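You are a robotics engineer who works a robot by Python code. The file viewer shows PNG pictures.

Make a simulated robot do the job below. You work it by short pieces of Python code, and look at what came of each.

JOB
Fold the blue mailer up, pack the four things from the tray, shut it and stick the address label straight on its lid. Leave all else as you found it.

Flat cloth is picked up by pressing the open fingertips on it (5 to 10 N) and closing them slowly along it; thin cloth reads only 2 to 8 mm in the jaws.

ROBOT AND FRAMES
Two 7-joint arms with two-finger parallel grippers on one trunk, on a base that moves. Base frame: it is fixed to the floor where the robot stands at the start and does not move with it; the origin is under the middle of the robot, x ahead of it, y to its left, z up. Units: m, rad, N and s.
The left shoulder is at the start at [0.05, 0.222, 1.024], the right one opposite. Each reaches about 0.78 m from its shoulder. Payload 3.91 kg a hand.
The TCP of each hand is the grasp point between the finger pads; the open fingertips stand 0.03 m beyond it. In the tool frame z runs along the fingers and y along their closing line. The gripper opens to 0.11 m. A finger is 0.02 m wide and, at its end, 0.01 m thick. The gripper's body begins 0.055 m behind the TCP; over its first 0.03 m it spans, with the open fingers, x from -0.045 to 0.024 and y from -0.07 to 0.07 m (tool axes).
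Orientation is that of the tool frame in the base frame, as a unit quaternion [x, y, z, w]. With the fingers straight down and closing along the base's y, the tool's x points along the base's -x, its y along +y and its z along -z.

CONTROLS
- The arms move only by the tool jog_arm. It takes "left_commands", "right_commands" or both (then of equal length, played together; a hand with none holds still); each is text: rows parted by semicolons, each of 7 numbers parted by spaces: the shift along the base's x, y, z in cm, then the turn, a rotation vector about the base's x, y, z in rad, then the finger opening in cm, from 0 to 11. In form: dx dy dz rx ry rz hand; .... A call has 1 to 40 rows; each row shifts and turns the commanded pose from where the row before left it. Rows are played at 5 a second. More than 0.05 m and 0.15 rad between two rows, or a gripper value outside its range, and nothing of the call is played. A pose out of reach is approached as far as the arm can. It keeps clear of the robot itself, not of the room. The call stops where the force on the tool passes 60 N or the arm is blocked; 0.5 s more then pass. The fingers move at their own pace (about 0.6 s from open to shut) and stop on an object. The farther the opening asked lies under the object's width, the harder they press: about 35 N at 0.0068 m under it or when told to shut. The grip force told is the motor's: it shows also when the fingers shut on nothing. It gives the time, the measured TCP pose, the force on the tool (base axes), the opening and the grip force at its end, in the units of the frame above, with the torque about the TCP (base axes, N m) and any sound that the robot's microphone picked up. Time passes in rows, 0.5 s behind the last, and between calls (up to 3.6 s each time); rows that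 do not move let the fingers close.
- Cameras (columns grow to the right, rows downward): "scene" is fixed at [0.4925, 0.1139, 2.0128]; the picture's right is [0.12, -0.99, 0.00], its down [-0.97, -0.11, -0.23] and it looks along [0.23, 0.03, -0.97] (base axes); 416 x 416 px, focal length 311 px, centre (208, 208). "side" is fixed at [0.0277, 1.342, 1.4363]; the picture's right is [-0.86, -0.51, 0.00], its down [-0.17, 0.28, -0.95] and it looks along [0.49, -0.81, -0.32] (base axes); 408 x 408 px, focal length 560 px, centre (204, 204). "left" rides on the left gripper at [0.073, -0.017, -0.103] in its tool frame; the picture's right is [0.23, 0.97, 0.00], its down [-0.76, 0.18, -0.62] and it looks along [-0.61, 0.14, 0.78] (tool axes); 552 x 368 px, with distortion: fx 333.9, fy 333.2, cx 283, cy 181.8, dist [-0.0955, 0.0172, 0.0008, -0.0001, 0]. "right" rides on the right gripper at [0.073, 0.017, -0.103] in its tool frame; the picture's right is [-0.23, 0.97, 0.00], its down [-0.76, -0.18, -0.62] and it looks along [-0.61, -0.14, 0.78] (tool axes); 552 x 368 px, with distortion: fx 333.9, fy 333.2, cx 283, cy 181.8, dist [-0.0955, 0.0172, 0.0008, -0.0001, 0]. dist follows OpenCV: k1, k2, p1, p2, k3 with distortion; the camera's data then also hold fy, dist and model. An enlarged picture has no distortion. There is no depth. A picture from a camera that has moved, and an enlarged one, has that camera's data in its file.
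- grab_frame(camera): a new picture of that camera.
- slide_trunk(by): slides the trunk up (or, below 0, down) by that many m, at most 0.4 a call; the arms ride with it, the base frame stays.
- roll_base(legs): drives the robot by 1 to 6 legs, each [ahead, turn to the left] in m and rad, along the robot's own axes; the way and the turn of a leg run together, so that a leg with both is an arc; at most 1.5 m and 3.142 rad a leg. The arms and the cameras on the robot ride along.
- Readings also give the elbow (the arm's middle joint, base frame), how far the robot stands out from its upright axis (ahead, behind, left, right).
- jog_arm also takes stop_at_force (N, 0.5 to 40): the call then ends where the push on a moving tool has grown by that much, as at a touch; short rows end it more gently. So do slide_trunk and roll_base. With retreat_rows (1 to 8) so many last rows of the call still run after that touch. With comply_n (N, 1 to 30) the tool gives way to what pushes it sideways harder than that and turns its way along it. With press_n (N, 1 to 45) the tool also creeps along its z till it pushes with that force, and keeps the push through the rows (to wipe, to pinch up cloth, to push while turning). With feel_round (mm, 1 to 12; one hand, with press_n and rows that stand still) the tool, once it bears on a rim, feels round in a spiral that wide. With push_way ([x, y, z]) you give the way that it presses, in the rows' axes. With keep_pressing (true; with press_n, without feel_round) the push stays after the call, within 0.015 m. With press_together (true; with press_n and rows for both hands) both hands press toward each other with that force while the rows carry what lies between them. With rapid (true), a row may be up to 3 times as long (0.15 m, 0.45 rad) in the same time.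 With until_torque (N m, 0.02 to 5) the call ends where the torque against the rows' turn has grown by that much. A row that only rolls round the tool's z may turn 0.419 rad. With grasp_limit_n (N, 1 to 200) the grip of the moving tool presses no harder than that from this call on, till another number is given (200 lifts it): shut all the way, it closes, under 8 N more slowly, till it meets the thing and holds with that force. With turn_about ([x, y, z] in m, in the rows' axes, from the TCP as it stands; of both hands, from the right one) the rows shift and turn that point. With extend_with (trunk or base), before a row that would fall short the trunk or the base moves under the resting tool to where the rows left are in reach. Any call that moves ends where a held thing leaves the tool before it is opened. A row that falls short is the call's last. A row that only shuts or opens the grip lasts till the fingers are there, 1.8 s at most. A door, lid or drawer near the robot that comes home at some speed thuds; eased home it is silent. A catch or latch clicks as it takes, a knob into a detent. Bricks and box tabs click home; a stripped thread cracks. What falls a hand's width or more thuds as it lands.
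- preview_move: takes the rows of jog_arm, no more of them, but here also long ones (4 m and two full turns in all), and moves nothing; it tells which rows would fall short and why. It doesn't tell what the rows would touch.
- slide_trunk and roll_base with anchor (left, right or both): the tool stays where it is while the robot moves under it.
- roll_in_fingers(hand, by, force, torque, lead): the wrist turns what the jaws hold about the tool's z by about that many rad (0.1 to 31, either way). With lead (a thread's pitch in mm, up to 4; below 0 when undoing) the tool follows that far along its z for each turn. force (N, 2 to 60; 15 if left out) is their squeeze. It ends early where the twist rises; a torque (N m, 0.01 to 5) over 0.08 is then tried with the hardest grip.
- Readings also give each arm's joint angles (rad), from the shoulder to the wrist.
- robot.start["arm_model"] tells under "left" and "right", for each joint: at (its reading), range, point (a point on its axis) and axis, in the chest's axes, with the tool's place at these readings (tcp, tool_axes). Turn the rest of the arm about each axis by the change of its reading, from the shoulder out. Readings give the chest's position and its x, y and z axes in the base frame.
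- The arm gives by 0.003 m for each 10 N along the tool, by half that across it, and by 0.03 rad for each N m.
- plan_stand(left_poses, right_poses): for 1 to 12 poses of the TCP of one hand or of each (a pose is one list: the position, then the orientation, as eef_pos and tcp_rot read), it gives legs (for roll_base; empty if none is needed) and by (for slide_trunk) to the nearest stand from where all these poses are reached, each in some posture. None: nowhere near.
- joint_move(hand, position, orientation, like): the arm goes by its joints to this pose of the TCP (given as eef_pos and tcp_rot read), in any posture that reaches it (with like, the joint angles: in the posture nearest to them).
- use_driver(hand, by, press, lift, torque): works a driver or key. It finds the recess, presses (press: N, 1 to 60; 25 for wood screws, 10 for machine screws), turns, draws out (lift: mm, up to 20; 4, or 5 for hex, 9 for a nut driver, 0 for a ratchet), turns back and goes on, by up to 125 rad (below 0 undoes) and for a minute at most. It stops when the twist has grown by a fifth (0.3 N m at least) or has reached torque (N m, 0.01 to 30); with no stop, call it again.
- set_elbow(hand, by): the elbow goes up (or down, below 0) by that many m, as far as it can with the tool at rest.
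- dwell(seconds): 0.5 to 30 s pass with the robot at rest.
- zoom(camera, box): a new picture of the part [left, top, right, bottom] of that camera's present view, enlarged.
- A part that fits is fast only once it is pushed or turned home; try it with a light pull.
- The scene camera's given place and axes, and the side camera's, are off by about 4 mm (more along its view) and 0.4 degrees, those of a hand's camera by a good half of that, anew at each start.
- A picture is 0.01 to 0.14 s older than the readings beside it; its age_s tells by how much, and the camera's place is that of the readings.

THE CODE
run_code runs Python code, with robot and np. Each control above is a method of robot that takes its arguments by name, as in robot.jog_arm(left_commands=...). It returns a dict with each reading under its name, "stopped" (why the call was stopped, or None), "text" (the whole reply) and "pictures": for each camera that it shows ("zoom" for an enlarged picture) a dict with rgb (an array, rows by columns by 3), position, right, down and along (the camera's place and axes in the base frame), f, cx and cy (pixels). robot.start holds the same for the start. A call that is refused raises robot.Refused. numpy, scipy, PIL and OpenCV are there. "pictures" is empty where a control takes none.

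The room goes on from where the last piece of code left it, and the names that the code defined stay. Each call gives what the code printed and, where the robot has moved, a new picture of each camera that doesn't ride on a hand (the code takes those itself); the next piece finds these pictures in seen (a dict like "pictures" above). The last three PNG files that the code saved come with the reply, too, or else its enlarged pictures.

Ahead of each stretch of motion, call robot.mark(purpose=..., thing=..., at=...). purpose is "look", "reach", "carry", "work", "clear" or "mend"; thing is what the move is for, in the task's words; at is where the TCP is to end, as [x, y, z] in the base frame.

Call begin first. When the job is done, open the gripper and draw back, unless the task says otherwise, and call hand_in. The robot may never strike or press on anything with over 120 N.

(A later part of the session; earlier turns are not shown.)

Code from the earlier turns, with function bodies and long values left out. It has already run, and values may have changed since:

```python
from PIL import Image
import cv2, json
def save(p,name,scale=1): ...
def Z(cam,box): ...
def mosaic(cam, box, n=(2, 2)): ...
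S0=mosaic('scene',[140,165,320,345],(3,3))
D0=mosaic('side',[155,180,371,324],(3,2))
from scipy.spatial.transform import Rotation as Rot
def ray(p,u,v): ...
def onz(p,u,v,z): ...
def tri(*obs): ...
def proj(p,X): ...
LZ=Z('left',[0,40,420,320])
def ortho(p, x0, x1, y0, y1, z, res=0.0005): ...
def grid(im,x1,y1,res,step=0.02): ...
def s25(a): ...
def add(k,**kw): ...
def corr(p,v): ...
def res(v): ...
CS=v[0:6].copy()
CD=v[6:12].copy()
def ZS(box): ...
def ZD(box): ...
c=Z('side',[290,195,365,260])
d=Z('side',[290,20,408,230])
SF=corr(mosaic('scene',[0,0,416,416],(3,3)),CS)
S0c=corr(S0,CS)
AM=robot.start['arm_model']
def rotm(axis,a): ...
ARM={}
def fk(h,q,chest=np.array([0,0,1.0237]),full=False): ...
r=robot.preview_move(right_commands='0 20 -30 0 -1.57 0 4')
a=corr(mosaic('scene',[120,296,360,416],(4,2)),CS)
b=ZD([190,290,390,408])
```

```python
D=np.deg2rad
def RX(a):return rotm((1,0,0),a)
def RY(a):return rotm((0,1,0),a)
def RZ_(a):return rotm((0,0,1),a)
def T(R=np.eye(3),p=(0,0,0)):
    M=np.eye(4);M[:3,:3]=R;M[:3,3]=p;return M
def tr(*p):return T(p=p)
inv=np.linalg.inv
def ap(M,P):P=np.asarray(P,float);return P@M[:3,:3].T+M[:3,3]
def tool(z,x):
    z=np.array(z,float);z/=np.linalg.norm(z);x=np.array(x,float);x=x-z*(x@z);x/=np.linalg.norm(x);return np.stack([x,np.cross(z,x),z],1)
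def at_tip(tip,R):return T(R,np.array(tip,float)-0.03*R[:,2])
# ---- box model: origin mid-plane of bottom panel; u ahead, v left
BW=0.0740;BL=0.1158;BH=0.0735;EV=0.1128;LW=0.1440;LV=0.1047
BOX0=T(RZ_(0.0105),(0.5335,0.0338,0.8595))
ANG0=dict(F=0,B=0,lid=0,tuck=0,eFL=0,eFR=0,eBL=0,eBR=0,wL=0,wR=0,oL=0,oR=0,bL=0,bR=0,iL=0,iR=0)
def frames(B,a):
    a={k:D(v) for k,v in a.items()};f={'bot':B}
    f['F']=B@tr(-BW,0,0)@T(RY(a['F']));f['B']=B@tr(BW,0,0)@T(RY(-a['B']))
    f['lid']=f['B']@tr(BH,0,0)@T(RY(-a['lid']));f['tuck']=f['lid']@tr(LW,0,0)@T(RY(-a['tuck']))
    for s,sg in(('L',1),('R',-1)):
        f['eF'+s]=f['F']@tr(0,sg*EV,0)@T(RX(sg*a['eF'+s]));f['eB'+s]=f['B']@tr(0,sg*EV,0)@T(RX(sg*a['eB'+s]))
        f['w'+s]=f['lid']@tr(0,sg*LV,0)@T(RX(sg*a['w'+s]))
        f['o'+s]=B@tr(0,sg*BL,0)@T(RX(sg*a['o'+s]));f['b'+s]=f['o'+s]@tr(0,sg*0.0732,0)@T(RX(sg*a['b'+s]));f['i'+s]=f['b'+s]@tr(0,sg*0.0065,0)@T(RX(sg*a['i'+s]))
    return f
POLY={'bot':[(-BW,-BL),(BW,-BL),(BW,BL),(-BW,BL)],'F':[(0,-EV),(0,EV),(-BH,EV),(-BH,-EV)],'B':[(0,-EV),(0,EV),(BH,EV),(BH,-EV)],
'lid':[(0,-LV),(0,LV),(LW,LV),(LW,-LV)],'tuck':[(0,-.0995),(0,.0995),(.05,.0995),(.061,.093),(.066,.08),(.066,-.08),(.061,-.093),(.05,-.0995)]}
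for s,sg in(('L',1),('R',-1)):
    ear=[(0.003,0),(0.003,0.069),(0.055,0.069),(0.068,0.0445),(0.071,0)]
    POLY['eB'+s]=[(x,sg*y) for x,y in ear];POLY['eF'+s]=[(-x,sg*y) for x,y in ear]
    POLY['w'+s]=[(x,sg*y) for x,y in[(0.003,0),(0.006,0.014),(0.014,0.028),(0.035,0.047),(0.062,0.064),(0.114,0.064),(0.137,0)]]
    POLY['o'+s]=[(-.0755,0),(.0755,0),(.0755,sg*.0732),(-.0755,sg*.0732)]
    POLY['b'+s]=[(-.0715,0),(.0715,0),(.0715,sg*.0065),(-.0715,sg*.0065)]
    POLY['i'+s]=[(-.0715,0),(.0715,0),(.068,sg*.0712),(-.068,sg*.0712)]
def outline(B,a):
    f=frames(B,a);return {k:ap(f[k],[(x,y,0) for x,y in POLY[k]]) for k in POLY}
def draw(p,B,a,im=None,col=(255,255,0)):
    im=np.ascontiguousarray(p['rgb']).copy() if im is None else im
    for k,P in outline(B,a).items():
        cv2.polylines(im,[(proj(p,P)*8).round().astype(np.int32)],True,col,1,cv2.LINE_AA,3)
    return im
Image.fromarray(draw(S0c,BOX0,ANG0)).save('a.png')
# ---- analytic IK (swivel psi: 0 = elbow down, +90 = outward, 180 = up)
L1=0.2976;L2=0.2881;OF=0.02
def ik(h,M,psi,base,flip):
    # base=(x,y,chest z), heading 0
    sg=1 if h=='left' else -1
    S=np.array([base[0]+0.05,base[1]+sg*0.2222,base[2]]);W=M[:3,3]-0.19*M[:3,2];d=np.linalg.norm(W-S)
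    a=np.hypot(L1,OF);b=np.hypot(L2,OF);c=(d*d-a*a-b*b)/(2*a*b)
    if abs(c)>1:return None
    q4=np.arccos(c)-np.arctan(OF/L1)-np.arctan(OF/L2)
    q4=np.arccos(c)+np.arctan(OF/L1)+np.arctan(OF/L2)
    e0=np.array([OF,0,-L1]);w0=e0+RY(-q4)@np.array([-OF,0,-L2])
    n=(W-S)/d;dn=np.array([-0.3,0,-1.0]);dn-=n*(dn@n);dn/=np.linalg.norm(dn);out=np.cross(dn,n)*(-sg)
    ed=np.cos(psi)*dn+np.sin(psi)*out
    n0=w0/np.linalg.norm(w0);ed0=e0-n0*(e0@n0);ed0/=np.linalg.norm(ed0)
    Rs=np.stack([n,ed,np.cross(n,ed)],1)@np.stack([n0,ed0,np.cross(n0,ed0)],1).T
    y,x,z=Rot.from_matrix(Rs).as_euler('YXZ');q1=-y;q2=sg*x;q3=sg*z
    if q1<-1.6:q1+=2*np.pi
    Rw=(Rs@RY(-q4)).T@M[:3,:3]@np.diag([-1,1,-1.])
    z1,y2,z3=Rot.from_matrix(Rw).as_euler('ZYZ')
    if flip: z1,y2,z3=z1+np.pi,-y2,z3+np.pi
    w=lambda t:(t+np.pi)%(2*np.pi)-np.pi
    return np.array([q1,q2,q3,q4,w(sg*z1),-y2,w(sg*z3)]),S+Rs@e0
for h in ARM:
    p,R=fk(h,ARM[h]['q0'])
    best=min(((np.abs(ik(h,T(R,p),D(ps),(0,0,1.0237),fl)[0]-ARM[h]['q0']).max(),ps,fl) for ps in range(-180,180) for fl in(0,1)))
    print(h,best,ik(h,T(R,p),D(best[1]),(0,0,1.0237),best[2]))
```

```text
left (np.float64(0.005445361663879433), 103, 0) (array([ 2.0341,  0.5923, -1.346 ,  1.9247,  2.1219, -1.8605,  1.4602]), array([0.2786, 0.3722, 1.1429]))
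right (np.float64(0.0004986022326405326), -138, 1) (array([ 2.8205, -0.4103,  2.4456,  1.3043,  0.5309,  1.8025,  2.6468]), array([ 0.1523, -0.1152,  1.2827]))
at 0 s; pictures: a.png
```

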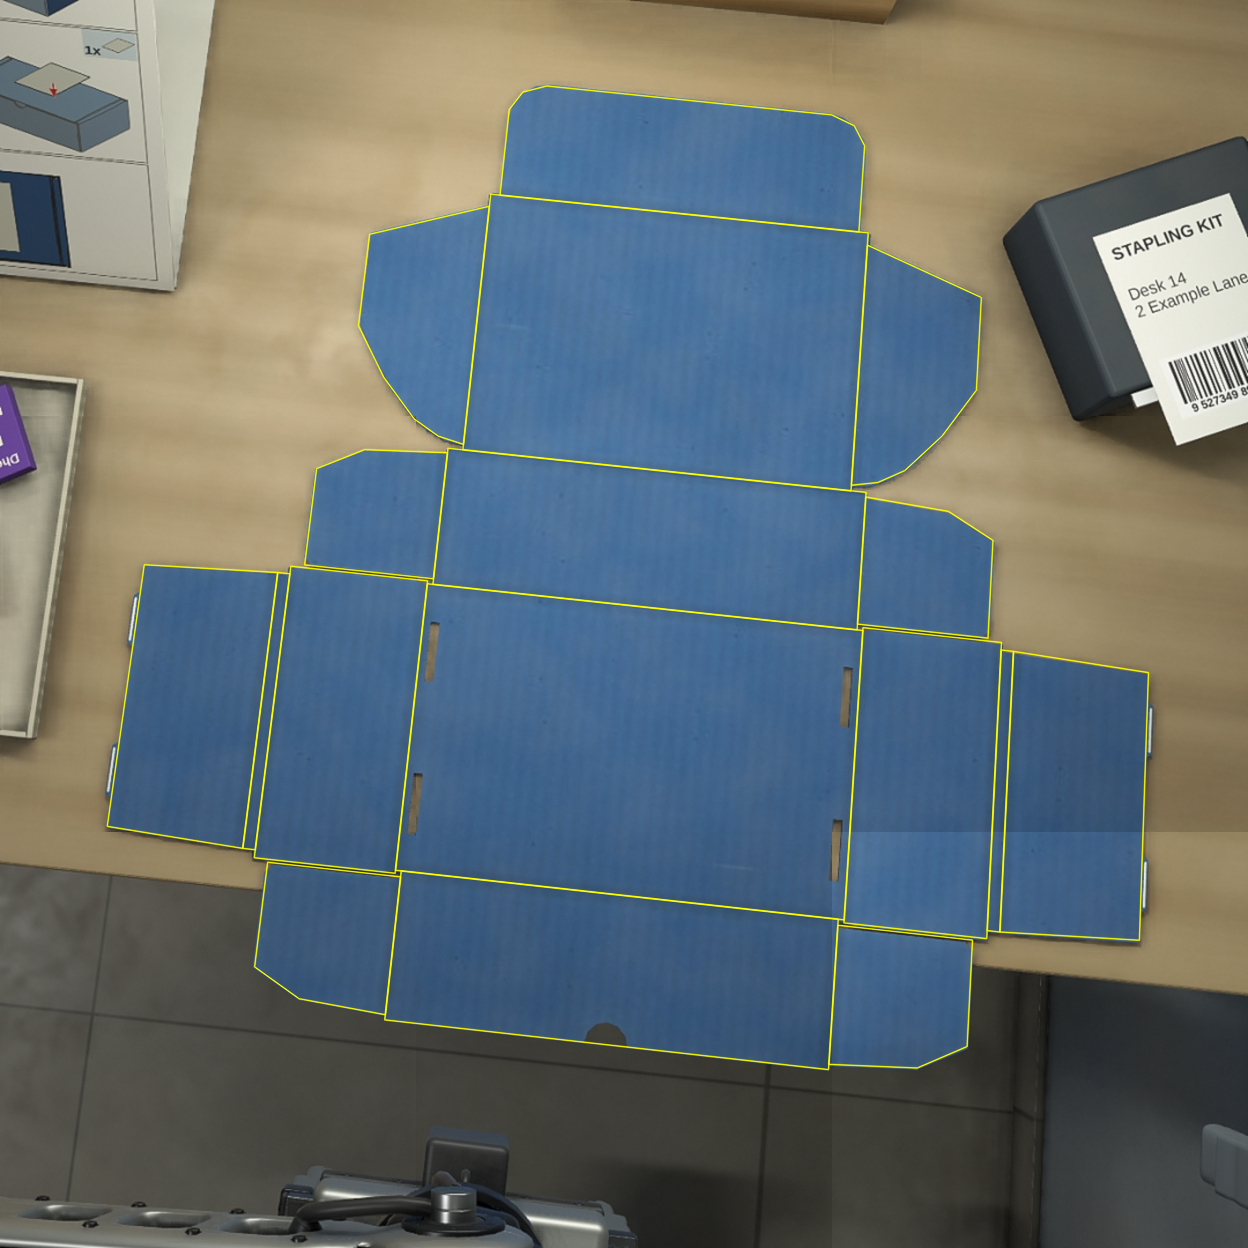

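```python
st=robot.start
def pose(r,h):return T(Rot.from_quat(r[h+'_tcp_rot']).as_matrix(),r[h+'_eef_pos'])
ML=pose(st,'left');Mi=inv(ML)
def intool(p,M,uv,axis,val):
    o,d=ray(p,*uv);Mi=inv(M);o=ap(Mi,o);d=Mi[:3,:3]@d;return o+d*(val-o[axis])/d[axis]
for uv in [(546,182),(500,168),(470,178),(420,232),(402,254),(342,256),(262,340),(120,483),(1300,341),(1340,346),(157,530)]:
    print(uv,intool(LZ,ML,s25(uv),0,0.01))
print(intool(LZ,ML,s25((546,182)),1,-0.055),intool(LZ,ML,s25((547,300)),1,-0.055),intool(LZ,ML,s25((1300,341)),1,0.055),intool(LZ,ML,s25((1250,437)),1,0.055))
def margin(h,q):
    r=ARM[h]['rng'];return np.minimum(q-r[:,0],r[:,1]-q)
def scan(h,Ms,base,psis=(0,30,60,90,120,150),flips=(0,1)):
    for fl in flips:
        for ps in psis:
            out=[]
            for M in Ms:
                s=ik(h,M,D(ps),base,fl)
                if s is None:out.append('   far ');continue
                m=margin(h,s[0]);out.append('%d:%5.2f'%(m.argmin()+1,m.min()))
            print(' flip',fl,'psi %4d'%ps,' | '.join(out))
def qs(h,Ms,base,ps,fl):
    for M in Ms:
        s=ik(h,M,D(ps),base,fl);print('  ',None if s is None else (np.round(s[0],2),np.round(s[1],3)))
# right grasp in front-wall frame
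def gF(sk,v,depth,camright=True):
    z=np.array([np.cos(D(sk)),np.sin(D(sk)),0]);x=np.array([0,-1 if camright else 1,0])
    return at_tip((-BH+depth,v,0),tool(z,x))
def A_(**kw):a=dict(ANG0);a.update(kw);return a
base=(0.05,0.14,1.10)
Bup=BOX0@tr(-BW,0,0.06)@T(RY(D(-25)))@tr(BW,0,0)
for sk in(15,30):
  for cr in(True,False):
    G=gF(sk,-0.02,0.045,cr)
    Ms=[frames(BOX0,ANG0)['F']@G@tr(0,0,-0.06),frames(BOX0,ANG0)['F']@G,frames(Bup,ANG0)['F']@G]+[frames(BOX0,A_(F=f))['F']@G for f in(30,60,90,120)]
    print('skew',sk,'camright',cr);scan('right',Ms,base)
```

```text
(546, 182) [ 0.01   -0.0546  0.0232]
(500, 168) [ 0.01   -0.0608  0.0244]
(470, 178) [ 0.01   -0.063   0.0199]
(420, 232) [ 0.01   -0.063   0.0042]
(402, 254) [ 0.01   -0.0628 -0.0013]
(342, 256) [ 0.01   -0.0678 -0.0041]
(262, 340) [ 0.01   -0.0674 -0.0213]
(120, 483) [ 0.01   -0.0672 -0.0427]
(1300, 341) [0.01   0.0516 0.0234]
(1340, 346) [0.01   0.0583 0.0245]
(157, 530) [ 0.01   -0.0622 -0.0469]
[ 0.0094 -0.055   0.0244] [-0.0084 -0.055   0.0243] [0.0068 0.055  0.0298] [-0.0118  0.055   0.0298]
skew 15 camright True
 flip 0 psi    0 4: 0.11 | 4: 0.19 | 5: 0.07 | 4:-0.08 | 6:-0.12 | 6:-0.50 | 6:-0.61
 flip 0 psi   30 4: 0.11 | 4: 0.19 | 4: 0.38 | 4:-0.08 | 6: 0.07 | 6:-0.21 | 6:-0.35
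 flip 0 psi   60 4: 0.11 | 4: 0.19 | 4: 0.38 | 4:-0.08 | 4: 0.09 | 6: 0.20 | 6:-0.02
 flip 0 psi   90 4: 0.11 | 4: 0.19 | 4: 0.38 | 4:-0.08 | 4: 0.09 | 4: 0.57 | 6: 0.29
 flip 0 psi  120 3:-0.01 | 3: 0.06 | 3: 0.12 | 4:-0.08 | 4: 0.09 | 3: 0.33 | 5: 0.39
 flip 0 psi  150 3:-0.34 | 3:-0.28 | 6:-0.29 | 3:-0.24 | 3:-0.19 | 3:-0.14 | 3:-0.08
 flip 1 psi    0 4: 0.11 | 4: 0.19 | 4: 0.38 | 5:-0.20 | 6:-0.12 | 6:-0.50 | 6:-0.61
 flip 1 psi   30 7: 0.10 | 7: 0.03 | 4: 0.38 | 5:-0.27 | 6: 0.07 | 6:-0.21 | 6:-0.35
 flip 1 psi   60 7: 0.07 | 7:-0.04 | 7: 0.31 | 5:-0.19 | 4: 0.09 | 6: 0.20 | 6:-0.02
 flip 1 psi   90 4: 0.11 | 7: 0.15 | 7: 0.24 | 5:-0.13 | 7: 0.03 | 7: 0.35 | 6: 0.29
 flip 1 psi  120 3:-0.01 | 3: 0.06 | 3: 0.12 | 5:-0.11 | 7: 0.02 | 3: 0.33 | 3: 0.42
 flip 1 psi  150 3:-0.34 | 3:-0.28 | 6:-0.29 | 3:-0.24 | 3:-0.19 | 3:-0.14 | 3:-0.08
skew 15 camright False
 flip 0 psi    0 4: 0.11 | 4: 0.19 | 5: 0.07 | 4:-0.08 | 6:-0.12 | 6:-0.50 | 6:-0.61
 flip 0 psi   30 7: 0.10 | 7: 0.03 | 4: 0.38 | 4:-0.08 | 6: 0.07 | 6:-0.21 | 6:-0.35
 flip 0 psi   60 7: 0.07 | 7:-0.04 | 7: 0.31 | 4:-0.08 | 4: 0.09 | 6: 0.20 | 6:-0.02
 flip 0 psi   90 4: 0.11 | 7: 0.15 | 7: 0.24 | 4:-0.08 | 7: 0.03 | 7: 0.35 | 6: 0.29
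 flip 0 psi  120 3:-0.01 | 3: 0.06 | 3: 0.12 | 4:-0.08 | 7: 0.02 | 3: 0.33 | 5: 0.39
 flip 0 psi  150 3:-0.34 | 3:-0.28 | 6:-0.29 | 3:-0.24 | 3:-0.19 | 3:-0.14 | 3:-0.08
 flip 1 psi    0 4: 0.11 | 4: 0.19 | 4: 0.38 | 5:-0.20 | 6:-0.12 | 6:-0.50 | 6:-0.61
 flip 1 psi   30 4: 0.11 | 4: 0.19 | 4: 0.38 | 5:-0.27 | 6: 0.07 | 6:-0.21 | 6:-0.35
 flip 1 psi   60 4: 0.11 | 4: 0.19 | 4: 0.38 | 5:-0.19 | 4: 0.09 | 6: 0.20 | 6:-0.02
 flip 1 psi   90 4: 0.11 | 4: 0.19 | 4: 0.38 | 5:-0.13 | 4: 0.09 | 4: 0.57 | 6: 0.29
 flip 1 psi  120 3:-0.01 | 3: 0.06 | 3: 0.12 | 5:-0.11 | 4: 0.09 | 3: 0.33 | 3: 0.42
 flip 1 psi  150 3:-0.34 | 3:-0.28 | 6:-0.29 | 3:-0.24 | 3:-0.19 | 3:-0.14 | 3:-0.08
skew 30 camright True
 flip 0 psi    0 7:-0.09 | 7: 0.10 | 4: 0.38 | 4:-0.01 | 6:-0.00 | 6:-0.35 | 6:-0.49
 flip 0 psi   30 7: 0.02 | 4: 0.23 | 5:-0.13 | 4:-0.01 | 4: 0.14 | 6: 0.03 | 6:-0.17
 flip 0 psi   60 4: 0.16 | 4: 0.23 | 4: 0.38 | 4:-0.01 | 4: 0.14 | 6: 0.46 | 6: 0.17
 flip 0 psi   90 4: 0.16 | 4: 0.23 | 4: 0.38 | 4:-0.01 | 4: 0.14 | 4: 0.56 | 6: 0.48
 flip 0 psi  120 3: 0.10 | 3: 0.07 | 3: 0.15 | 3:-0.13 | 3:-0.05 | 3: 0.17 | 5: 0.19
 flip 0 psi  150 3:-0.42 | 3:-0.35 | 3:-0.31 | 3:-0.45 | 3:-0.41 | 3:-0.30 | 5:-0.25
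 flip 1 psi    0 4: 0.16 | 4: 0.23 | 4: 0.38 | 4:-0.01 | 6:-0.00 | 6:-0.35 | 6:-0.49
 flip 1 psi   30 4: 0.16 | 4: 0.23 | 4: 0.38 | 4:-0.01 | 4: 0.14 | 6: 0.03 | 6:-0.17
 flip 1 psi   60 4: 0.16 | 7: 0.22 | 4: 0.38 | 4:-0.01 | 4: 0.14 | 6: 0.46 | 6: 0.17
 flip 1 psi   90 4: 0.16 | 4: 0.23 | 4: 0.38 | 5:-0.14 | 4: 0.14 | 4: 0.56 | 6: 0.48
 flip 1 psi  120 3: 0.10 | 3: 0.07 | 3: 0.15 | 3:-0.13 | 7:-0.11 | 3: 0.17 | 3: 0.33
 flip 1 psi  150 3:-0.42 | 3:-0.35 | 3:-0.31 | 3:-0.45 | 3:-0.41 | 3:-0.30 | 3:-0.18
skew 30 camright False
 flip 0 psi    0 4: 0.16 | 4: 0.23 | 4: 0.38 | 4:-0.01 | 6:-0.00 | 6:-0.35 | 6:-0.49
 flip 0 psi   30 4: 0.16 | 4: 0.23 | 5:-0.13 | 4:-0.01 | 4: 0.14 | 6: 0.03 | 6:-0.17
 flip 0 psi   60 4: 0.16 | 7: 0.22 | 4: 0.38 | 4:-0.01 | 4: 0.14 | 6: 0.46 | 6: 0.17
 flip 0 psi   90 4: 0.16 | 4: 0.23 | 4: 0.38 | 7:-0.12 | 4: 0.14 | 4: 0.56 | 6: 0.48
 flip 0 psi  120 3: 0.10 | 3: 0.07 | 3: 0.15 | 3:-0.13 | 7:-0.11 | 3: 0.17 | 5: 0.19
 flip 0 psi  150 3:-0.42 | 3:-0.35 | 3:-0.31 | 3:-0.45 | 3:-0.41 | 3:-0.30 | 5:-0.25
 flip 1 psi    0 7:-0.09 | 7: 0.10 | 4: 0.38 | 4:-0.01 | 6:-0.00 | 6:-0.35 | 6:-0.49
 flip 1 psi   30 7: 0.02 | 4: 0.23 | 4: 0.38 | 4:-0.01 | 4: 0.14 | 6: 0.03 | 6:-0.17
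 flip 1 psi   60 4: 0.16 | 4: 0.23 | 4: 0.38 | 4:-0.01 | 4: 0.14 | 6: 0.46 | 6: 0.17
 flip 1 psi   90 4: 0.16 | 4: 0.23 | 4: 0.38 | 5:-0.14 | 4: 0.14 | 4: 0.56 | 6: 0.48
 flip 1 psi  120 3: 0.10 | 3: 0.07 | 3: 0.15 | 3:-0.13 | 3:-0.05 | 3: 0.17 | 3: 0.33
 flip 1 psi  150 3:-0.42 | 3:-0.35 | 3:-0.31 | 3:-0.45 | 3:-0.41 | 3:-0.30 | 3:-0.18
at 0 s; pictures: none, as the robot has not moved
```

```python
base=(0.06,0.19,1.18)
def Bair(lift,pitch,yaw,B=BOX0,dx=0,dy=0):return B@tr(-BW+dx,dy,lift)@T(RZ_(D(yaw))@RY(D(-pitch)))@tr(BW,0,0)
for sk in(15,25):
  for cr in(True,):
    G=gF(sk,-0.02,0.045,cr)
    Ms=[frames(BOX0,ANG0)['F']@G@tr(0,0,-0.06),frames(BOX0,ANG0)['F']@G,frames(Bair(0.07,20,12),ANG0)['F']@G]+[frames(BOX0,A_(F=f))['F']@G for f in(15,30,45,60,90,120)]
    print('skew',sk,'camright',cr);scan('right',Ms,base,psis=(0,30,60,90,120))
    for fl in (0,1): print('fl',fl);qs('right',Ms,base,60,fl)
def gE(sk,s,v,camout=True,sg=1):
    # grasp on a back ear, in the ear's frame
    z=np.array([-np.sin(D(sk)),-sg*np.cos(D(sk)),0]);x=np.array([1 if camout else -1,0,0])
    return at_tip((s,sg*v,0),tool(z,x))
for co in(True,False):
    G=gE(28,0.042,0.018,co)
    Ms=[frames(Bair(0.07,20,12),ANG0)['eBL']@G@tr(0,0,-0.06),frames(Bair(0.07,20,12),ANG0)['eBL']@G]+[frames(BOX0,A_(B=f))['eBL']@G for f in(60,90,120)]+[frames(BOX0,A_(B=90,eBL=f))['eBL']@G for f in(40,80,120)]
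    print('L camout',co);scan('left',Ms,base,psis=(0,30,60,90,120))
    for fl in (0,1): print('fl',fl);qs('left',Ms,base,60,fl)
```

```text
42,  0.77, -0.45,  1.92,  0.61,  0.73, -1.82]), array([ 0.038, -0.234,  0.973]))
   (array([-0.44,  0.88, -0.54,  2.27,  2.14,  0.57, -3.12]), array([ 0.04 , -0.254,  0.993]))
   (array([-0.35,  0.92, -0.47,  2.42,  2.89,  0.75,  2.66]), array([ 0.063, -0.264,  0.998]))
   (array([-0.1 ,  0.95, -0.47,  2.46, -2.86,  1.05,  2.48]), array([ 0.109, -0.269,  0.998]))
   (array([ 0.21,  0.94, -0.54,  2.38, -2.44,  1.31,  2.45]), array([ 0.166, -0.266,  1.004]))
   (array([ 0.71,  0.82, -0.76,  1.96, -1.88,  1.66,  2.43]), array([ 0.261, -0.239,  1.027]))
   (array([ 0.96,  0.58, -0.93,  1.34, -1.58,  1.96,  2.33]), array([ 0.329, -0.181,  1.043]))
skew 25 camright True
 flip 0 psi    0 7: 0.15 | 7: 0.10 | 7: 0.30 | 4: 0.29 | 4: 0.16 | 4: 0.12 | 4: 0.20 | 6:-0.25 | 6:-0.44
 flip 0 psi   30 1: 0.33 | 5: 0.28 | 5: 0.25 | 4: 0.29 | 4: 0.16 | 4: 0.12 | 4: 0.20 | 6: 0.08 | 6:-0.17
 flip 0 psi   60 5: 0.12 | 4: 0.50 | 5:-0.04 | 4: 0.29 | 4: 0.16 | 4: 0.12 | 4: 0.20 | 6: 0.49 | 6: 0.16
 flip 0 psi   90 4: 0.46 | 4: 0.50 | 5: 0.60 | 4: 0.29 | 4: 0.16 | 4: 0.12 | 4: 0.20 | 4: 0.58 | 6: 0.47
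 flip 0 psi  120 4: 0.46 | 3: 0.30 | 3: 0.39 | 3: 0.13 | 3:-0.07 | 3:-0.18 | 3:-0.15 | 3: 0.09 | 3: 0.32
 flip 1 psi    0 2: 0.21 | 2: 0.33 | 2: 0.36 | 4: 0.29 | 4: 0.16 | 4: 0.12 | 4: 0.20 | 6:-0.25 | 6:-0.44
 flip 1 psi   30 1: 0.33 | 4: 0.50 | 4: 0.64 | 4: 0.29 | 4: 0.16 | 4: 0.12 | 4: 0.20 | 6: 0.08 | 6:-0.17
 flip 1 psi   60 1: 0.34 | 4: 0.50 | 4: 0.64 | 7:-0.11 | 5:-0.11 | 4: 0.12 | 4: 0.20 | 6: 0.49 | 6: 0.16
 flip 1 psi   90 4: 0.46 | 4: 0.50 | 4: 0.64 | 4: 0.29 | 7: 0.01 | 5:-0.05 | 4: 0.20 | 4: 0.58 | 6: 0.47
 flip 1 psi  120 4: 0.46 | 3: 0.30 | 3: 0.39 | 3: 0.13 | 3:-0.07 | 3:-0.18 | 3:-0.15 | 3: 0.09 | 3: 0.32
fl 0
   (array([-0.81,  0.67, -0.16,  2.06, -2.75, -0.46,  1.53]), array([-0.047, -0.215,  1.004]))
   (array([-0.5 ,  0.78, -0.43,  2.01, -2.21, -0.43,  1.08]), array([ 0.021, -0.236,  0.981]))
   (array([-0.42,  0.77, -0.33,  1.88, -2.9 , -0.72,  1.71]), array([ 0.038, -0.235,  0.974]))
   (array([-0.56,  0.84, -0.31,  2.22, -0.98, -0.21,  0.03]), array([ 0.019, -0.249,  0.997]))
   (array([-0.48,  0.9 , -0.24,  2.35,  0.17, -0.47, -0.85]), array([ 0.04 , -0.262,  1.003]))
   (array([-0.26,  0.95, -0.25,  2.39,  0.59, -0.82, -0.93]), array([ 0.083, -0.272,  1.005]))
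   (array([ 0.06,  0.98, -0.36,  2.32,  0.92, -1.11, -0.89]), array([ 0.138, -0.276,  1.01 ]))
   (array([ 0.62,  0.89, -0.68,  1.93,  1.4 , -1.52, -0.82]), array([ 0.238, -0.255,  1.028]))
   (array([ 0.92,  0.65, -0.9 ,  1.35,  1.68, -1.85, -0.84]), array([ 0.313, -0.2  ,  1.04 ]))
fl 1
   (array([-0.81,  0.67, -0.16,  2.06,  0.4 ,  0.46, -1.62]), array([-0.047, -0.215,  1.004]))
   (array([-0.5 ,  0.78, -0.43,  2.01,  0.93,  0.43, -2.06]), array([ 0.021, -0.236,  0.981]))
   (array([-0.42,  0.77, -0.33,  1.88,  0.24,  0.72, -1.44]), array([ 0.038, -0.235,  0.974]))
   (array([-0.56,  0.84, -0.31,  2.22,  2.17,  0.21, -3.11]), array([ 0.019, -0.249,  0.997]))
   (array([-0.48,  0.9 , -0.24,  2.35, -2.97,  0.47,  2.29]), array([ 0.04 , -0.262,  1.003]))
   (array([-0.26,  0.95, -0.25,  2.39, -2.55,  0.82,  2.21]), array([ 0.083, -0.272,  1.005]))
   (array([ 0.06,  0.98, -0.36,  2.32, -2.22,  1.11,  2.25]), array([ 0.138, -0.276,  1.01 ]))
   (array([ 0.62,  0.89, -0.68,  1.93, -1.74,  1.52,  2.32]), array([ 0.238, -0.255,  1.028]))
   (array([ 0.92,  0.65, -0.9 ,  1.35, -1.46,  1.85,  2.3 ]), array([ 0.313, -0.2  ,  1.04 ]))
L camout True
 flip 0 psi    0 6: 0.11 | 7: 0.15 |    far  | 2: 0.32 | 2: 0.32 | 2: 0.26 | 2: 0.12 | 2:-0.19
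 flip 0 psi   30 6: 0.22 | 7: 0.16 |    far  | 2: 0.56 | 2: 0.65 | 7: 0.13 | 2: 0.42 | 2: 0.01
 flip 0 psi   60 6: 0.30 | 7: 0.26 |    far  | 2: 0.75 | 2: 0.90 | 7: 0.05 | 2: 0.61 | 2: 0.12
 flip 0 psi   90 5:-0.07 | 5:-0.06 |    far  | 5: 0.34 | 5: 0.43 | 7: 0.76 | 2: 0.65 | 2: 0.14
 flip 0 psi  120 5: 0.01 | 5: 0.02 |    far  | 5:-0.20 | 5: 0.30 | 3: 0.38 | 3: 0.45 | 2: 0.06
 flip 1 psi    0 6: 0.11 | 6: 0.19 |    far  | 2: 0.32 | 2: 0.32 | 2: 0.26 | 2: 0.12 | 2:-0.19
 flip 1 psi   30 6: 0.22 | 6: 0.36 |    far  | 2: 0.56 | 2: 0.65 | 5: 0.40 | 5: 0.14 | 2: 0.01
 flip 1 psi   60 6: 0.30 | 6: 0.50 |    far  | 2: 0.75 | 2: 0.90 | 5: 0.40 | 5:-0.06 | 5: 0.04
 flip 1 psi   90 6: 0.35 | 6: 0.57 |    far  | 2: 0.82 | 3: 0.98 | 5: 0.11 | 5:-0.27 | 5:-0.08
 flip 1 psi  120 6: 0.35 | 3: 0.45 |    far  | 3: 0.43 | 7: 0.14 | 5: 0.01 | 5:-0.04 | 2: 0.06
fl 0
   (array([ 1.22,  0.27, -1.03,  0.4 ,  2.43, -1.7 ,  2.66]), array([0.388, 0.474, 1.09 ]))
   (array([ 1.14,  0.27, -1.02,  0.65,  2.41, -1.51,  2.75]), array([0.379, 0.476, 1.068]))
   None
   (array([ 0.97,  0.35, -1.02,  1.05,  1.96, -1.06,  1.83]), array([0.351, 0.497, 1.026]))
   (array([ 0.77,  0.5 , -0.99,  1.44,  1.75, -0.7 ,  1.57]), array([0.306, 0.539, 0.994]))
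   (array([ 0.71,  0.49, -1.04,  1.72,  0.68, -0.62, -2.95]), array([0.294, 0.538, 0.982]))
   (array([ 0.74,  0.21, -1.26,  1.74, -0.22, -1.31, -1.94]), array([0.313, 0.455, 0.965]))
   (array([ 0.87, -0.28, -1.31,  1.12, -0.32, -1.81, -1.51]), array([0.327, 0.312, 1.002]))
fl 1
   (array([ 1.22,  0.27, -1.03,  0.4 , -0.71,  1.7 , -0.48]), array([0.388, 0.474, 1.09 ]))
   (array([ 1.14,  0.27, -1.02,  0.65, -0.73,  1.51, -0.4 ]), array([0.379, 0.476, 1.068]))
   None
   (array([ 0.97,  0.35, -1.02,  1.05, -1.19,  1.06, -1.31]), array([0.351, 0.497, 1.026]))
   (array([ 0.77,  0.5 , -0.99,  1.44, -1.39,  0.7 , -1.57]), array([0.306, 0.539, 0.994]))
   (array([ 0.71,  0.49, -1.04,  1.72, -2.46,  0.62,  0.19]), array([0.294, 0.538, 0.982]))
   (array([ 0.74,  0.21, -1.26,  1.74,  2.92,  1.31,  1.2 ]), array([0.313, 0.455, 0.965]))
   (array([ 0.87, -0.28, -1.31,  1.12,  2.82,  1.81,  1.63]), array([0.327, 0.312, 1.002]))
L camout False
 flip 0 psi    0 6: 0.11 | 6: 0.19 |    far  | 2: 0.32 | 2: 0.32 | 2: 0.26 | 2: 0.12 | 2:-0.19
 flip 0 psi   30 6: 0.22 | 6: 0.36 |    far  | 2: 0.56 | 2: 0.65 | 2: 0.62 | 2: 0.42 | 2: 0.01
 flip 0 psi   60 6: 0.30 | 5: 0.45 |    far  | 2: 0.75 | 2: 0.90 | 4: 0.79 | 2: 0.61 | 2: 0.12
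 flip 0 psi   90 5:-0.07 | 5:-0.06 |    far  | 5: 0.34 | 5: 0.43 | 4: 0.79 | 2: 0.65 | 2: 0.14
 flip 0 psi  120 5: 0.01 | 5: 0.02 |    far  | 5:-0.20 | 7: 0.14 | 3: 0.38 | 3: 0.45 | 2: 0.06
 flip 1 psi    0 6: 0.11 | 7: 0.15 |    far  | 2: 0.32 | 2: 0.32 | 2: 0.26 | 2: 0.12 | 2:-0.19
 flip 1 psi   30 6: 0.22 | 7: 0.16 |    far  | 2: 0.56 | 2: 0.65 | 7: 0.13 | 5: 0.14 | 2: 0.01
 flip 1 psi   60 6: 0.30 | 7: 0.26 |    far  | 2: 0.75 | 2: 0.90 | 7: 0.05 | 5:-0.06 | 5: 0.04
 flip 1 psi   90 6: 0.35 | 7: 0.41 |    far  | 2: 0.82 | 3: 0.98 | 5: 0.11 | 5:-0.27 | 5:-0.08
 flip 1 psi  120 6: 0.35 | 3: 0.45 |    far  | 3: 0.43 | 3: 0.38 | 5: 0.01 | 5:-0.04 | 2: 0.06
fl 0
   (array([ 1.22,  0.27, -1.03,  0.4 ,  2.43, -1.7 , -0.48]), array([0.388, 0.474, 1.09 ]))
   (array([ 1.14,  0.27, -1.02,  0.65,  2.41, -1.51, -0.4 ]), array([0.379, 0.476, 1.068]))
   None
   (array([ 0.97,  0.35, -1.02,  1.05,  1.96, -1.06, -1.31]), array([0.351, 0.497, 1.026]))
   (array([ 0.77,  0.5 , -0.99,  1.44,  1.75, -0.7 , -1.57]), array([0.306, 0.539, 0.994]))
   (array([ 0.71,  0.49, -1.04,  1.72,  0.68, -0.62,  0.19]), array([0.294, 0.538, 0.982]))
   (array([ 0.74,  0.21, -1.26,  1.74, -0.22, -1.31,  1.2 ]), array([0.313, 0.455, 0.965]))
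   (array([ 0.87, -0.28, -1.31,  1.12, -0.32, -1.81,  1.63]), array([0.327, 0.312, 1.002]))
fl 1
   (array([ 1.22,  0.27, -1.03,  0.4 , -0.71,  1.7 ,  2.66]), array([0.388, 0.474, 1.09 ]))
   (array([ 1.14,  0.27, -1.02,  0.65, -0.73,  1.51,  2.75]), array([0.379, 0.476, 1.068]))
   None
   (array([ 0.97,  0.35, -1.02,  1.05, -1.19,  1.06,  1.83]), array([0.351, 0.497, 1.026]))
   (array([ 0.77,  0.5 , -0.99,  1.44, -1.39,  0.7 ,  1.57]), array([0.306, 0.539, 0.994]))
   (array([ 0.71,  0.49, -1.04,  1.72, -2.46,  0.62, -2.95]), array([0.294, 0.538, 0.982]))
   (array([ 0.74,  0.21, -1.26,  1.74,  2.92,  1.31, -1.94]), array([0.313, 0.455, 0.965]))
   (array([ 0.87, -0.28, -1.31,  1.12,  2.82,  1.81, -1.51]), array([0.327, 0.312, 1.002]))
at 0 s; pictures: none, as the robot has not moved
```

```python
base=(0.06,0.19,1.18)
GR=gF(15,-0.035,0.046,True)
Mpre=frames(BOX0,ANG0)['F']@GR@tr(0,0,-0.07)
for dz,dx in((0.10,0),(0.04,0),(0,0)):
  for ps in(70,90):
    M=tr(dx,0,dz)@Mpre
    q1,e=ik('right',M,D(ps),base,0);q0=np.array(st['right_joint angles'])
    print(dz,ps,M[:3,3],np.round(q1,2),e)
    if ps==70 and dz<0.05:
      for t in np.linspace(0,1,9):
        p,R,pts,_=fk('right',q0+(q1-q0)*t,np.array(base),True);print('    ',p,'z',R[:,2].round(2),'elbow',pts[3],'wrist',pts[5])
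```

```text
0.1 70 [ 0.3361 -0.0292  0.9595] [-1.05  0.86 -0.11  2.47 -1.82 -0.55  0.62] [-0.0504 -0.2559  1.0651]
0.1 90 [ 0.3361 -0.0292  0.9595] [-0.91  1.17 -0.36  2.47 -1.65 -0.88  0.54] [ 0.0259 -0.304   1.0905]
0.04 70 [ 0.3361 -0.0292  0.8995] [-0.88  0.86 -0.31  2.25 -1.98 -0.65  0.77] [-0.0323 -0.2528  1.0384]
     [ 0.4603 -0.0478  1.3319] z [-0.  0. -1.] elbow [0.2124 0.0746 1.439 ] wrist [ 0.4604 -0.0478  1.5219]
     [ 0.4285 -0.2545  1.2039] z [-0.43 -0.31 -0.85] elbow [0.3237 0.0252 1.3799] wrist [ 0.5101 -0.1948  1.3649]
     [ 0.3049 -0.3959  1.1887] z [-0.83 -0.49 -0.26] elbow [ 0.3938 -0.024   1.2714] wrist [ 0.4626 -0.3024  1.2384]
     [ 0.2469 -0.443   1.2859] z [-0.73 -0.46  0.5 ] elbow [ 0.4033 -0.0711  1.1422] wrist [ 0.3858 -0.3552  1.1906]
     [ 0.3206 -0.4137  1.3691] z [-0.16 -0.33  0.93] elbow [ 0.3515 -0.115   1.0258] wrist [ 0.3519 -0.3506  1.1927]
     [ 0.4538 -0.3396  1.3374] z [ 0.43 -0.21  0.88] elbow [ 0.2547 -0.155   0.9499] wrist [ 0.3713 -0.2995  1.171 ]
     [ 0.5352 -0.2409  1.1936] z [ 0.8  -0.1   0.59] elbow [ 0.1395 -0.1912  0.9294] wrist [ 0.3825 -0.2224  1.0821]
     [ 0.4951 -0.1304  1.0132] z [0.96 0.06 0.27] elbow [ 0.0355 -0.2237  0.9638] wrist [ 0.3126 -0.1427  0.9616]
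     [ 0.3361 -0.0292  0.8994] z [ 0.96  0.27 -0.  ] elbow [-0.0323 -0.2527  1.0383] wrist [ 0.1531 -0.0803  0.8994]
0.04 90 [ 0.3361 -0.0292  0.8995] [-0.61  1.13 -0.7   2.25 -1.75 -0.95  0.64] [ 0.0431 -0.2957  1.0573]
0 70 [ 0.3361 -0.0292  0.8595] [-0.77  0.84 -0.43  2.1  -2.06 -0.71  0.86] [-0.0198 -0.2474  1.0194]
     [ 0.4603 -0.0478  1.3319] z [-0.  0. -1.] elbow [0.2124 0.0746 1.439 ] wrist [ 0.4604 -0.0478  1.5219]
     [ 0.4312 -0.2595  1.2174] z [-0.41 -0.35 -0.85] elbow [0.3206 0.0257 1.3831] wrist [ 0.5082 -0.1936  1.3781]
     [ 0.3174 -0.4035  1.2136] z [-0.8  -0.54 -0.25] elbow [ 0.3908 -0.0227  1.28  ] wrist [ 0.4692 -0.2999  1.2618]
     [ 0.2749 -0.4487  1.3122] z [-0.69 -0.51  0.51] elbow [ 0.405  -0.0688  1.1557] wrist [ 0.4057 -0.3515  1.2145]
     [ 0.3616 -0.4167  1.3828] z [-0.11 -0.37  0.92] elbow [ 0.3613 -0.1117  1.0404] wrist [ 0.3825 -0.3461  1.2076]
     [ 0.4966 -0.3427  1.3316] z [ 0.48 -0.25  0.84] elbow [ 0.2727 -0.1507  0.9599] wrist [ 0.4059 -0.2946  1.1718]
     [ 0.5699 -0.2459  1.172 ] z [ 0.82 -0.15  0.55] elbow [ 0.1619 -0.1861  0.9299] wrist [ 0.414  -0.2178  1.0671]
     [ 0.5167 -0.1348  0.9804] z [0.97 0.03 0.26] elbow [ 0.0561 -0.2182  0.9532] wrist [ 0.3331 -0.1396  0.9316]
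     [ 0.3361 -0.0292  0.8594] z [ 0.96  0.27 -0.  ] elbow [-0.0198 -0.2474  1.0193] wrist [ 0.1531 -0.0803  0.8594]
0 90 [ 0.3361 -0.0292  0.8595] [-0.45  1.08 -0.87  2.1  -1.8  -1.    0.72] [ 0.0535 -0.2867  1.0352]
at 0 s; pictures: none, as the robot has not moved
```

```python
from scipy.optimize import minimize
def boxpts(lo,hi,n=(2,2,2)):
    return np.array([[x,y,z] for x in np.linspace(lo[0],hi[0],n[0]) for y in np.linspace(lo[1],hi[1],n[1]) for z in np.linspace(lo[2],hi[2],n[2])])
HP=np.vstack([boxpts((-.01,-.065,.03),(.01,.065,.03)),boxpts((-.045,-.07,-.12),(.024,.07,-.055)),boxpts((.06,-.04,-.125),(.095,.04,-.085))])
Mv=tr(0.01,0,0.03)@Mpre
qT,e=ik('right',Mv,D(70),base,0);q0=np.array(st['right_joint angles']);ch=np.array(base)
def evalpath(Q,n=10,verbose=False):
    Ln=0;pen=0;rot=0
    for a,b in zip(Q[:-1],Q[1:]):
        pa=fk('right',a,ch)[0];pb=fk('right',b,ch)[0];prev=None
        for t in np.linspace(0,1,n):
            p,R,pts,_=fk('right',a+(b-a)*t,ch,True);H=HP@R.T+p
            ymin=min(H[:,1].min(),pts[5][1]-0.06,pts[3][1]-0.062)
            pen+=max(0,-0.345-ymin)**2
            low=H[(H[:,0]>0.37)];pen+=max(0,0.875-low[:,2].min())**2 if len(low) else 0
            if pts[3][0]>0.33:pen+=max(0,0.97-pts[3][2])**2
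            d=pb-pa;s=np.clip((p-pa)@d/(d@d),0,1);dev=np.linalg.norm(p-pa-s*d);pen+=max(0,dev-0.13)**2
            if prev is not None:Ln+=np.linalg.norm(p-prev[0]);rot+=Rot.from_matrix(R@prev[1].T).magnitude()
            prev=(p,R)
            if verbose:print(p,'z',R[:,2].round(2),'el',pts[3],'wr',pts[5],'ymin %.3f dev %.3f'%(ymin,dev))
    return Ln,rot,pen
rng=ARM['right']['rng'];best=None
for s in range(4):
    rs=np.random.RandomState(s);x0=np.clip((q0+qT)/2+rs.randn(7)*0.3+np.array([0,-0.4,0,-0.8,0,0,0]),rng[:,0]+0.1,rng[:,1]-0.1)
    def c(x):
        Ln,rot,pen=evalpath([q0,x,qT],8);return Ln+0.12*rot+400*pen
    r=minimize(c,x0,bounds=[(a+0.12,b-0.12) for a,b in rng],method='L-BFGS-B',options=dict(maxiter=60))
    print(r.fun,r.x.round(2),evalpath([q0,r.x,qT]))
    if best is None or r.fun<best.fun:best=r
qM=best.x;evalpath([q0,qM,qT],7,True)
```

```text
2.5826138086987034 [ 0.57 -0.28  1.44  2.29 -1.37  1.89  0.89] (np.float64(0.9787519152459964), 4.861326485087287, np.float64(0.0028330162547187216))
2.5826138084782087 [ 0.57 -0.28  1.44  2.29 -1.37  1.89  0.89] (np.float64(0.9787519577202097), 4.861325987426508, np.float64(0.0028330160482750418))
2.582613808476017 [ 0.57 -0.28  1.44  2.29 -1.37  1.89  0.89] (np.float64(0.9787530426526906), 4.861321619000156, np.float64(0.0028330050695469892))
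2.5826138084468053 [ 0.57 -0.28  1.44  2.29 -1.37  1.89  0.89] (np.float64(0.978752160074321), 4.8613200232011256, np.float64(0.002833014075534698))
[ 0.4603 -0.0478  1.3319] z [-0.  0. -1.] el [0.2124 0.0746 1.439 ] wr [ 0.4604 -0.0478  1.5219] ymin -0.118 dev 0.000
[ 0.4125 -0.142   1.2155] z [-0.59 -0.14 -0.8 ] el [0.3003 0.0664 1.3874] wr [ 0.5239 -0.1151  1.3671] ymin -0.211 dev 0.033
[ 0.3325 -0.1974  1.1749] z [-0.96 -0.13 -0.24] el [0.3641 0.0585 1.3071] wr [ 0.5151 -0.172   1.2209] ymin -0.266 dev 0.073
[ 0.2834 -0.2143  1.1928] z [-0.91  0.    0.42] el [0.395  0.051  1.2085] wr [ 0.4555 -0.2143  1.1122] ymin -0.286 dev 0.123
[ 0.2906 -0.2021  1.2181] z [-0.44  0.2   0.88] el [0.3884 0.044  1.1048] wr [ 0.3744 -0.2394  1.0517] ymin -0.299 dev 0.125
[ 0.3344 -0.1746  1.2053] z [0.19 0.38 0.91] el [0.3449 0.0374 1.0099] wr [ 0.2977 -0.2464  1.0332] ymin -0.306 dev 0.075
[ 0.3723 -0.1455  1.1418] z [0.7  0.48 0.53] el [0.2698 0.0314 0.9364] wr [ 0.2396 -0.2362  1.0404] ymin -0.296 dev 0.000
[ 0.3723 -0.1455  1.1418] z [0.7  0.48 0.53] el [0.2698 0.0314 0.9364] wr [ 0.2396 -0.2362  1.0404] ymin -0.296 dev 0.000
[ 0.4097 -0.1758  1.1681] z [0.79 0.39 0.47] el [ 0.218  -0.0238  0.9021] wr [ 0.2594 -0.2491  1.0778] ymin -0.319 dev 0.055
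[ 0.4557 -0.1725  1.1659] z [0.86 0.32 0.4 ] el [ 0.1567 -0.0776  0.8889] wr [ 0.2923 -0.2335  1.0906] ymin -0.309 dev 0.091
[ 0.4922 -0.1427  1.1244] z [0.91 0.28 0.31] el [ 0.0946 -0.1285  0.8982] wr [ 0.3194 -0.1961  1.0663] ymin -0.274 dev 0.121
[ 0.4951 -0.0988  1.0482] z [0.94 0.26 0.21] el [ 0.0403 -0.1757  0.928 ] wr [ 0.3163 -0.149   1.0084] ymin -0.238 dev 0.132
[ 0.4466 -0.056   0.9592] z [0.96 0.26 0.11] el [ 0.0008 -0.2182  0.974 ] wr [ 0.2645 -0.1061  0.9386] ymin -0.280 dev 0.093
[ 0.3461 -0.0292  0.8894] z [ 0.96  0.27 -0.  ] el [-0.0186 -0.2554  1.0297] wr [ 0.1631 -0.0803  0.8894] ymin -0.317 dev 0.000
at 0 s; pictures: none, as the robot has not moved
```

```python
sols={}
for sk in(15,25):
 for cr in(True,False):
  for fl in(0,1):
   for ps in(20,60):
    G=gF(sk,-0.035,0.046,cr);Mv=tr(0.01,0,0.03)@frames(BOX0,ANG0)['F']@G@tr(0,0,-0.07)
    qT,e=ik('right',Mv,D(ps),base,fl)
    if margin('right',qT).min()<0.1:continue
    def c(x):
        Ln,rot,pen=evalpath([q0,x,qT],7);return Ln+0.12*rot+400*pen
    r=minimize(c,(q0+qT)/2,bounds=[(a+0.12,b-0.12) for a,b in rng],method='L-BFGS-B',options=dict(maxiter=40))
    sols[(sk,cr,fl,ps)]=(r.x,qT)
    print(sk,cr,fl,ps,qT.round(2),'direct',np.round(evalpath([q0,qT]),3),'via',round(r.fun,2),np.round(evalpath([q0,r.x,qT]),4))
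```

```text
15 True 0 20 [-0.91  0.11  0.12  2.21  2.43 -0.39  2.41] direct [1.207 4.281 0.372] via 2.39 [0.8475 4.3477 0.0027]
15 True 0 60 [-0.87  0.73 -0.24  2.21 -2.13 -0.52  0.89] direct [1.388 5.957 0.353] via 2.55 [0.9469 4.9071 0.0028]
15 True 1 20 [-0.91  0.11  0.12  2.21 -0.71  0.39 -0.73] direct [1.081 5.35  0.167] via 2.28 [0.6754 4.9449 0.0031]
15 True 1 60 [-0.87  0.73 -0.24  2.21  1.01  0.52 -2.25] direct [1.424 5.401 0.346] via 2.43 [0.7619 5.4403 0.0026]
15 False 0 20 [-0.91  0.11  0.12  2.21  2.43 -0.39 -0.73] direct [1.207 4.519 0.375] via 2.49 [0.8407 5.1621 0.0028]
15 False 0 60 [-0.87  0.73 -0.24  2.21 -2.13 -0.52 -2.25] direct [1.388 7.951 0.348] via 2.71 [0.9495 6.2733 0.0028]
15 False 1 20 [-0.91  0.11  0.12  2.21 -0.71  0.39  2.41] direct [1.081 4.797 0.157] via 2.29 [0.6922 4.7474 0.0033]
15 False 1 60 [-0.87  0.73 -0.24  2.21  1.01  0.52  0.89] direct [1.424 4.829 0.343] via 6.22 [1.5043 6.8216 0.0179]
25 True 0 20 [-0.8   0.05  0.33  2.15  2.05 -0.72  2.87] direct [1.181 4.406 0.361] via 2.37 [0.8134 4.4949 0.0032]
25 True 1 20 [-0.8   0.05  0.33  2.15 -1.1   0.72 -0.27] direct [0.985 5.202 0.115] via 2.32 [0.6921 4.8969 0.0027]
25 True 1 60 [-0.9   0.64  0.01  2.15  0.18  0.4  -1.35] direct [1.371 5.144 0.309] via 6.37 [1.4599 5.1407 0.016 ]
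25 False 0 20 [-0.8   0.05  0.33  2.15  2.05 -0.72 -0.27] direct [1.181 4.597 0.364] via 2.45 [0.8155 5.1218 0.0031]
25 False 1 20 [-0.8   0.05  0.33  2.15 -1.1   0.72  2.87] direct [0.985 4.894 0.109] via 2.28 [0.672  4.8579 0.0031]
25 False 1 60 [-0.9   0.64  0.01  2.15  0.18  0.4   1.79] direct [1.371 4.942 0.298] via 7.07 [1.4667 6.5814 0.0164]
at 0 s; pictures: none, as the robot has not moved
```

```python
GR=gF(15,-0.035,0.046,True)
Mv=tr(0.0,0,0.02)@frames(BOX0,ANG0)['F']@GR@tr(0,0,-0.06)
qT,e=ik('right',Mv,D(65),base,0);print(qT,e,Mv[:3,3])
def evalpath(Q,n=10,verbose=False):
    Ln=0;pen=0;rot=0
    for a,b in zip(Q[:-1],Q[1:]):
        pa=fk('right',a,ch)[0];pb=fk('right',b,ch)[0];prev=None
        for t in np.linspace(0,1,n):
            p,R,pts,_=fk('right',a+(b-a)*t,ch,True);H=HP@R.T+p
            ymin=min(H[:,1].min(),pts[5][1]-0.06,pts[3][1]-0.062)
            pen+=max(0,-0.345-ymin)**2
            pen+=(np.maximum(0,np.minimum(H[:,0]-0.385,0.90-H[:,2]))**2).sum()
            pen+=max(0,min(pts[3][0]-0.32,0.97-pts[3][2]))**2
            d=pb-pa;s=np.clip((p-pa)@d/(d@d),0,1);dev=np.linalg.norm(p-pa-s*d);pen+=max(0,dev-0.12)**2
            if prev is not None:Ln+=np.linalg.norm(p-prev[0]);rot+=np.arccos(np.clip((np.trace(R@prev[1].T)-1)/2,-1,1))
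            prev=(p,R)
            if verbose:print(p,'z',R[:,2].round(2),'el',pts[3],'wr',pts[5],'ymin %.3f dev %.3f'%(ymin,dev))
    return Ln,rot,pen
out={}
for nv in(1,2):
  best=None
  for s in range(3):
    rs=np.random.RandomState(s)
    x0=np.concatenate([q0+(qT-q0)*(i+1)/(nv+1)+rs.randn(7)*0.4*(s>0) for i in range(nv)])
    def c(x):
        Ln,rot,pen=evalpath([q0,*x.reshape(-1,7),qT],6);return Ln+0.2*rot+400*pen
    r=minimize(c,x0,bounds=[(a+0.15,b-0.15) for a,b in rng]*nv,method='L-BFGS-B',options=dict(maxiter=60))
    print(nv,round(r.fun,3),r.x.round(2),np.round(evalpath([q0,*r.x.reshape(-1,7),qT]),4))
    if best is None or r.fun<best.fun:best=r
  out[nv]=best.x.reshape(-1,7)
  evalpath([q0,*out[nv],qT],5,True)
```

```text
[-0.8039  0.803  -0.3461  2.1721 -2.0357 -0.6214  0.8198] [-0.0293 -0.2416  1.0196] [ 0.3457 -0.0265  0.8795]
1 6.895 [-0.16 -0.25 -0.38  1.52 -1.86  1.86 -0.42] [1.6685 6.4063 0.0191]
1 2.051 [ 0.76 -0.25  1.52  2.26 -1.54  1.86  0.8 ] [1.0103 5.039  0.0048]
1 3.52 [ 1.74 -0.25  0.82  1.11 -2.71 -0.61  1.39] [1.4887 8.2209 0.0035]
[ 0.4603 -0.0478  1.3319] z [-0.  0. -1.] el [0.2124 0.0746 1.439 ] wr [ 0.4604 -0.0478  1.5219] ymin -0.118 dev 0.000
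[ 0.372  -0.179   1.1992] z [-0.8  -0.19 -0.56] el [0.3282 0.0605 1.361 ] wr [ 0.5248 -0.1438  1.3065] ymin -0.248 dev 0.032
[ 0.2897 -0.2248  1.2119] z [-0.91 -0.06  0.41] el [0.3922 0.047  1.235 ] wr [ 0.4625 -0.2141  1.1337] ymin -0.294 dev 0.118
[ 0.3224 -0.2115  1.239 ] z [-0.13  0.2   0.97] el [0.3872 0.0343 1.0922] wr [ 0.3474 -0.2492  1.0544] ymin -0.318 dev 0.102
[ 0.391  -0.1864  1.165 ] z [0.74 0.32 0.59] el [0.3131 0.0225 0.9685] wr [ 0.2503 -0.2466  1.0524] ymin -0.324 dev 0.000
[ 0.391  -0.1864  1.165 ] z [0.74 0.32 0.59] el [0.3131 0.0225 0.9685] wr [ 0.2503 -0.2466  1.0524] ymin -0.324 dev 0.000
[ 0.4407 -0.221   1.1928] z [0.86 0.2  0.47] el [ 0.2269 -0.0532  0.9064] wr [ 0.2775 -0.2584  1.103 ] ymin -0.344 dev 0.067
[ 0.5023 -0.177   1.1438] z [0.93 0.17 0.34] el [ 0.1207 -0.1238  0.8964] wr [ 0.3264 -0.2099  1.0798] ymin -0.293 dev 0.113
[ 0.4903 -0.0934  1.0093] z [0.96 0.22 0.18] el [ 0.0264 -0.187   0.9392] wr [ 0.308  -0.1343  0.9747] ymin -0.249 dev 0.123
[ 0.3457 -0.0265  0.8794] z [ 0.96  0.27 -0.  ] el [-0.0293 -0.2415  1.0195] wr [ 0.1627 -0.0776  0.8794] ymin -0.304 dev 0.000
2 1.983 [ 1.3  -0.25  1.52  1.29 -0.58  1.86  0.84  0.2  -0.25  0.96  2.36 -1.55  0.79  0.95] [0.8072 5.4404 0.0079]
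2 1.983 [ 1.3  -0.25  1.52  1.29 -0.58  1.86  0.84  0.2  -0.25  0.96  2.36 -1.55  0.79  0.95] [0.8072 5.4403 0.0079]
2 1.983 [ 1.3  -0.25  1.52  1.29 -0.58  1.86  0.84  0.2  -0.25  0.96  2.36 -1.55  0.79  0.95] [0.8072 5.4405 0.0079]
[ 0.4603 -0.0478  1.3319] z [-0.  0. -1.] el [0.2124 0.0746 1.439 ] wr [ 0.4604 -0.0478  1.5219] ymin -0.118 dev 0.000
[ 0.4484 -0.1507  1.2485] z [-0.46 -0.23 -0.86] el [0.3019 0.0605 1.3886] wr [ 0.5354 -0.1076  1.4118] ymin -0.222 dev 0.018
[ 0.4125 -0.2225  1.2114] z [-0.84 -0.34 -0.43] el [0.3674 0.0471 1.3081] wr [ 0.5711 -0.157   1.2928] ymin -0.294 dev 0.018
[ 0.3973 -0.2537  1.212 ] z [-0.93 -0.32  0.18] el [0.3994 0.0343 1.2083] wr [ 0.5742 -0.1934  1.1778] ymin -0.325 dev 0.031
[ 0.4255 -0.242   1.2095] z [-0.67 -0.14  0.73] el [0.3928 0.0225 1.1027] wr [ 0.5535 -0.2154  1.0715] ymin -0.309 dev 0.000
[ 0.4255 -0.242   1.2095] z [-0.67 -0.14  0.73] el [0.3928 0.0225 1.1027] wr [ 0.5535 -0.2154  1.0715] ymin -0.309 dev 0.000
[ 0.427  -0.2501  1.2143] z [-0.23 -0.03  0.97] el [0.3627 0.0228 1.0315] wr [ 0.4702 -0.2452  1.0293] ymin -0.323 dev 0.009
[ 0.4377 -0.2441  1.2066] z [0.24 0.03 0.97] el [0.3149 0.0235 0.9706] wr [ 0.392  -0.2499  1.0223] ymin -0.329 dev 0.013
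[ 0.4371 -0.2325  1.1911] z [ 0.58 -0.01  0.81] el [0.2527 0.0246 0.9243] wr [ 0.3269 -0.231   1.0363] ymin -0.325 dev 0.018
[ 0.4141 -0.2148  1.1851] z [ 0.74 -0.11  0.66] el [0.1805 0.026  0.8961] wr [ 0.2735 -0.1934  1.0591] ymin -0.306 dev 0.000
[ 0.4141 -0.2148  1.1851] z [ 0.74 -0.11  0.66] el [0.1805 0.026  0.8961] wr [ 0.2735 -0.1934  1.0591] ymin -0.306 dev 0.000
[ 0.461  -0.1907  1.1586] z [ 0.84 -0.06  0.54] el [ 0.1119 -0.0476  0.8822] wr [ 0.302  -0.1789  1.0553] ymin -0.288 dev 0.053
[ 0.4859 -0.1368  1.0845] z [0.92 0.02 0.39] el [ 0.0442 -0.119   0.9024] wr [ 0.3109 -0.1409  1.0107] ymin -0.242 dev 0.095
[ 0.4529 -0.074   0.9773] z [0.97 0.13 0.2 ] el [-0.0069 -0.1846  0.9519] wr [ 0.2686 -0.0995  0.9387] ymin -0.247 dev 0.086
[ 0.3457 -0.0265  0.8794] z [ 0.96  0.27 -0.  ] el [-0.0293 -0.2415  1.0195] wr [ 0.1627 -0.0776  0.8794] ymin -0.304 dev 0.000
at 0 s; pictures: none, as the robot has not moved
```

```python
LAST={}
def show(r,keys=('stopped',)):
    LAST['r']=r
    t=r['text'];print('\n'.join(l for l in t.split('\n') if not l.startswith(('chest axes','stands out','trunk travel'))))
    return r
robot.mark(purpose='reach',thing='blue mailer',at=[0.46,-0.048,1.33])
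r=robot.slide_trunk(by=0.156);print(r['stopped'],r['chest position'])
th=float(np.arctan2(0.19,0.06))
r=show(robot.roll_base(legs=[[0,th],[float(np.hypot(0.19,0.06)),0],[0,-th]]))
```

```text
None [0.0001, -0.0003, 1.1791]
time: 10.4
left_eef_pos: [0.3865, 0.2942, 1.2001]
left_tcp_rot: [-0.001, 1.0, -0.001, 0.0]
left_ft_force: [0.0, 0.4, 0.0]
left_wrist_torque: [-0.01, 0.01, -0.02]
left_gripper_width: 0.1099
left_finger_force: 0.1
left_joint angles: [2.028, 0.592, -1.34, 1.925, 2.119, -1.864, 1.463]
left_elbow: [0.3415, 0.5654, 1.2958]
right_eef_pos: [0.4619, -0.0453, 1.331]
right_tcp_rot: [-0.001, 1.0, -0.001, 0.001]
right_ft_force: [-0.5, -0.3, 0.2]
right_wrist_torque: [0.0, -0.01, 0.03]
right_gripper_width: 0.11
right_finger_force: 0.1
right_joint angles: [2.819, -0.41, 2.442, 1.304, 0.532, 1.803, 2.646]
right_elbow: [0.213, 0.0764, 1.436]
robot x, y, heading: [0.0613, 0.1913, 0.006]
chest position: [0.0609, 0.1921, 1.1792]
at 10 s; pictures: scene, side
```

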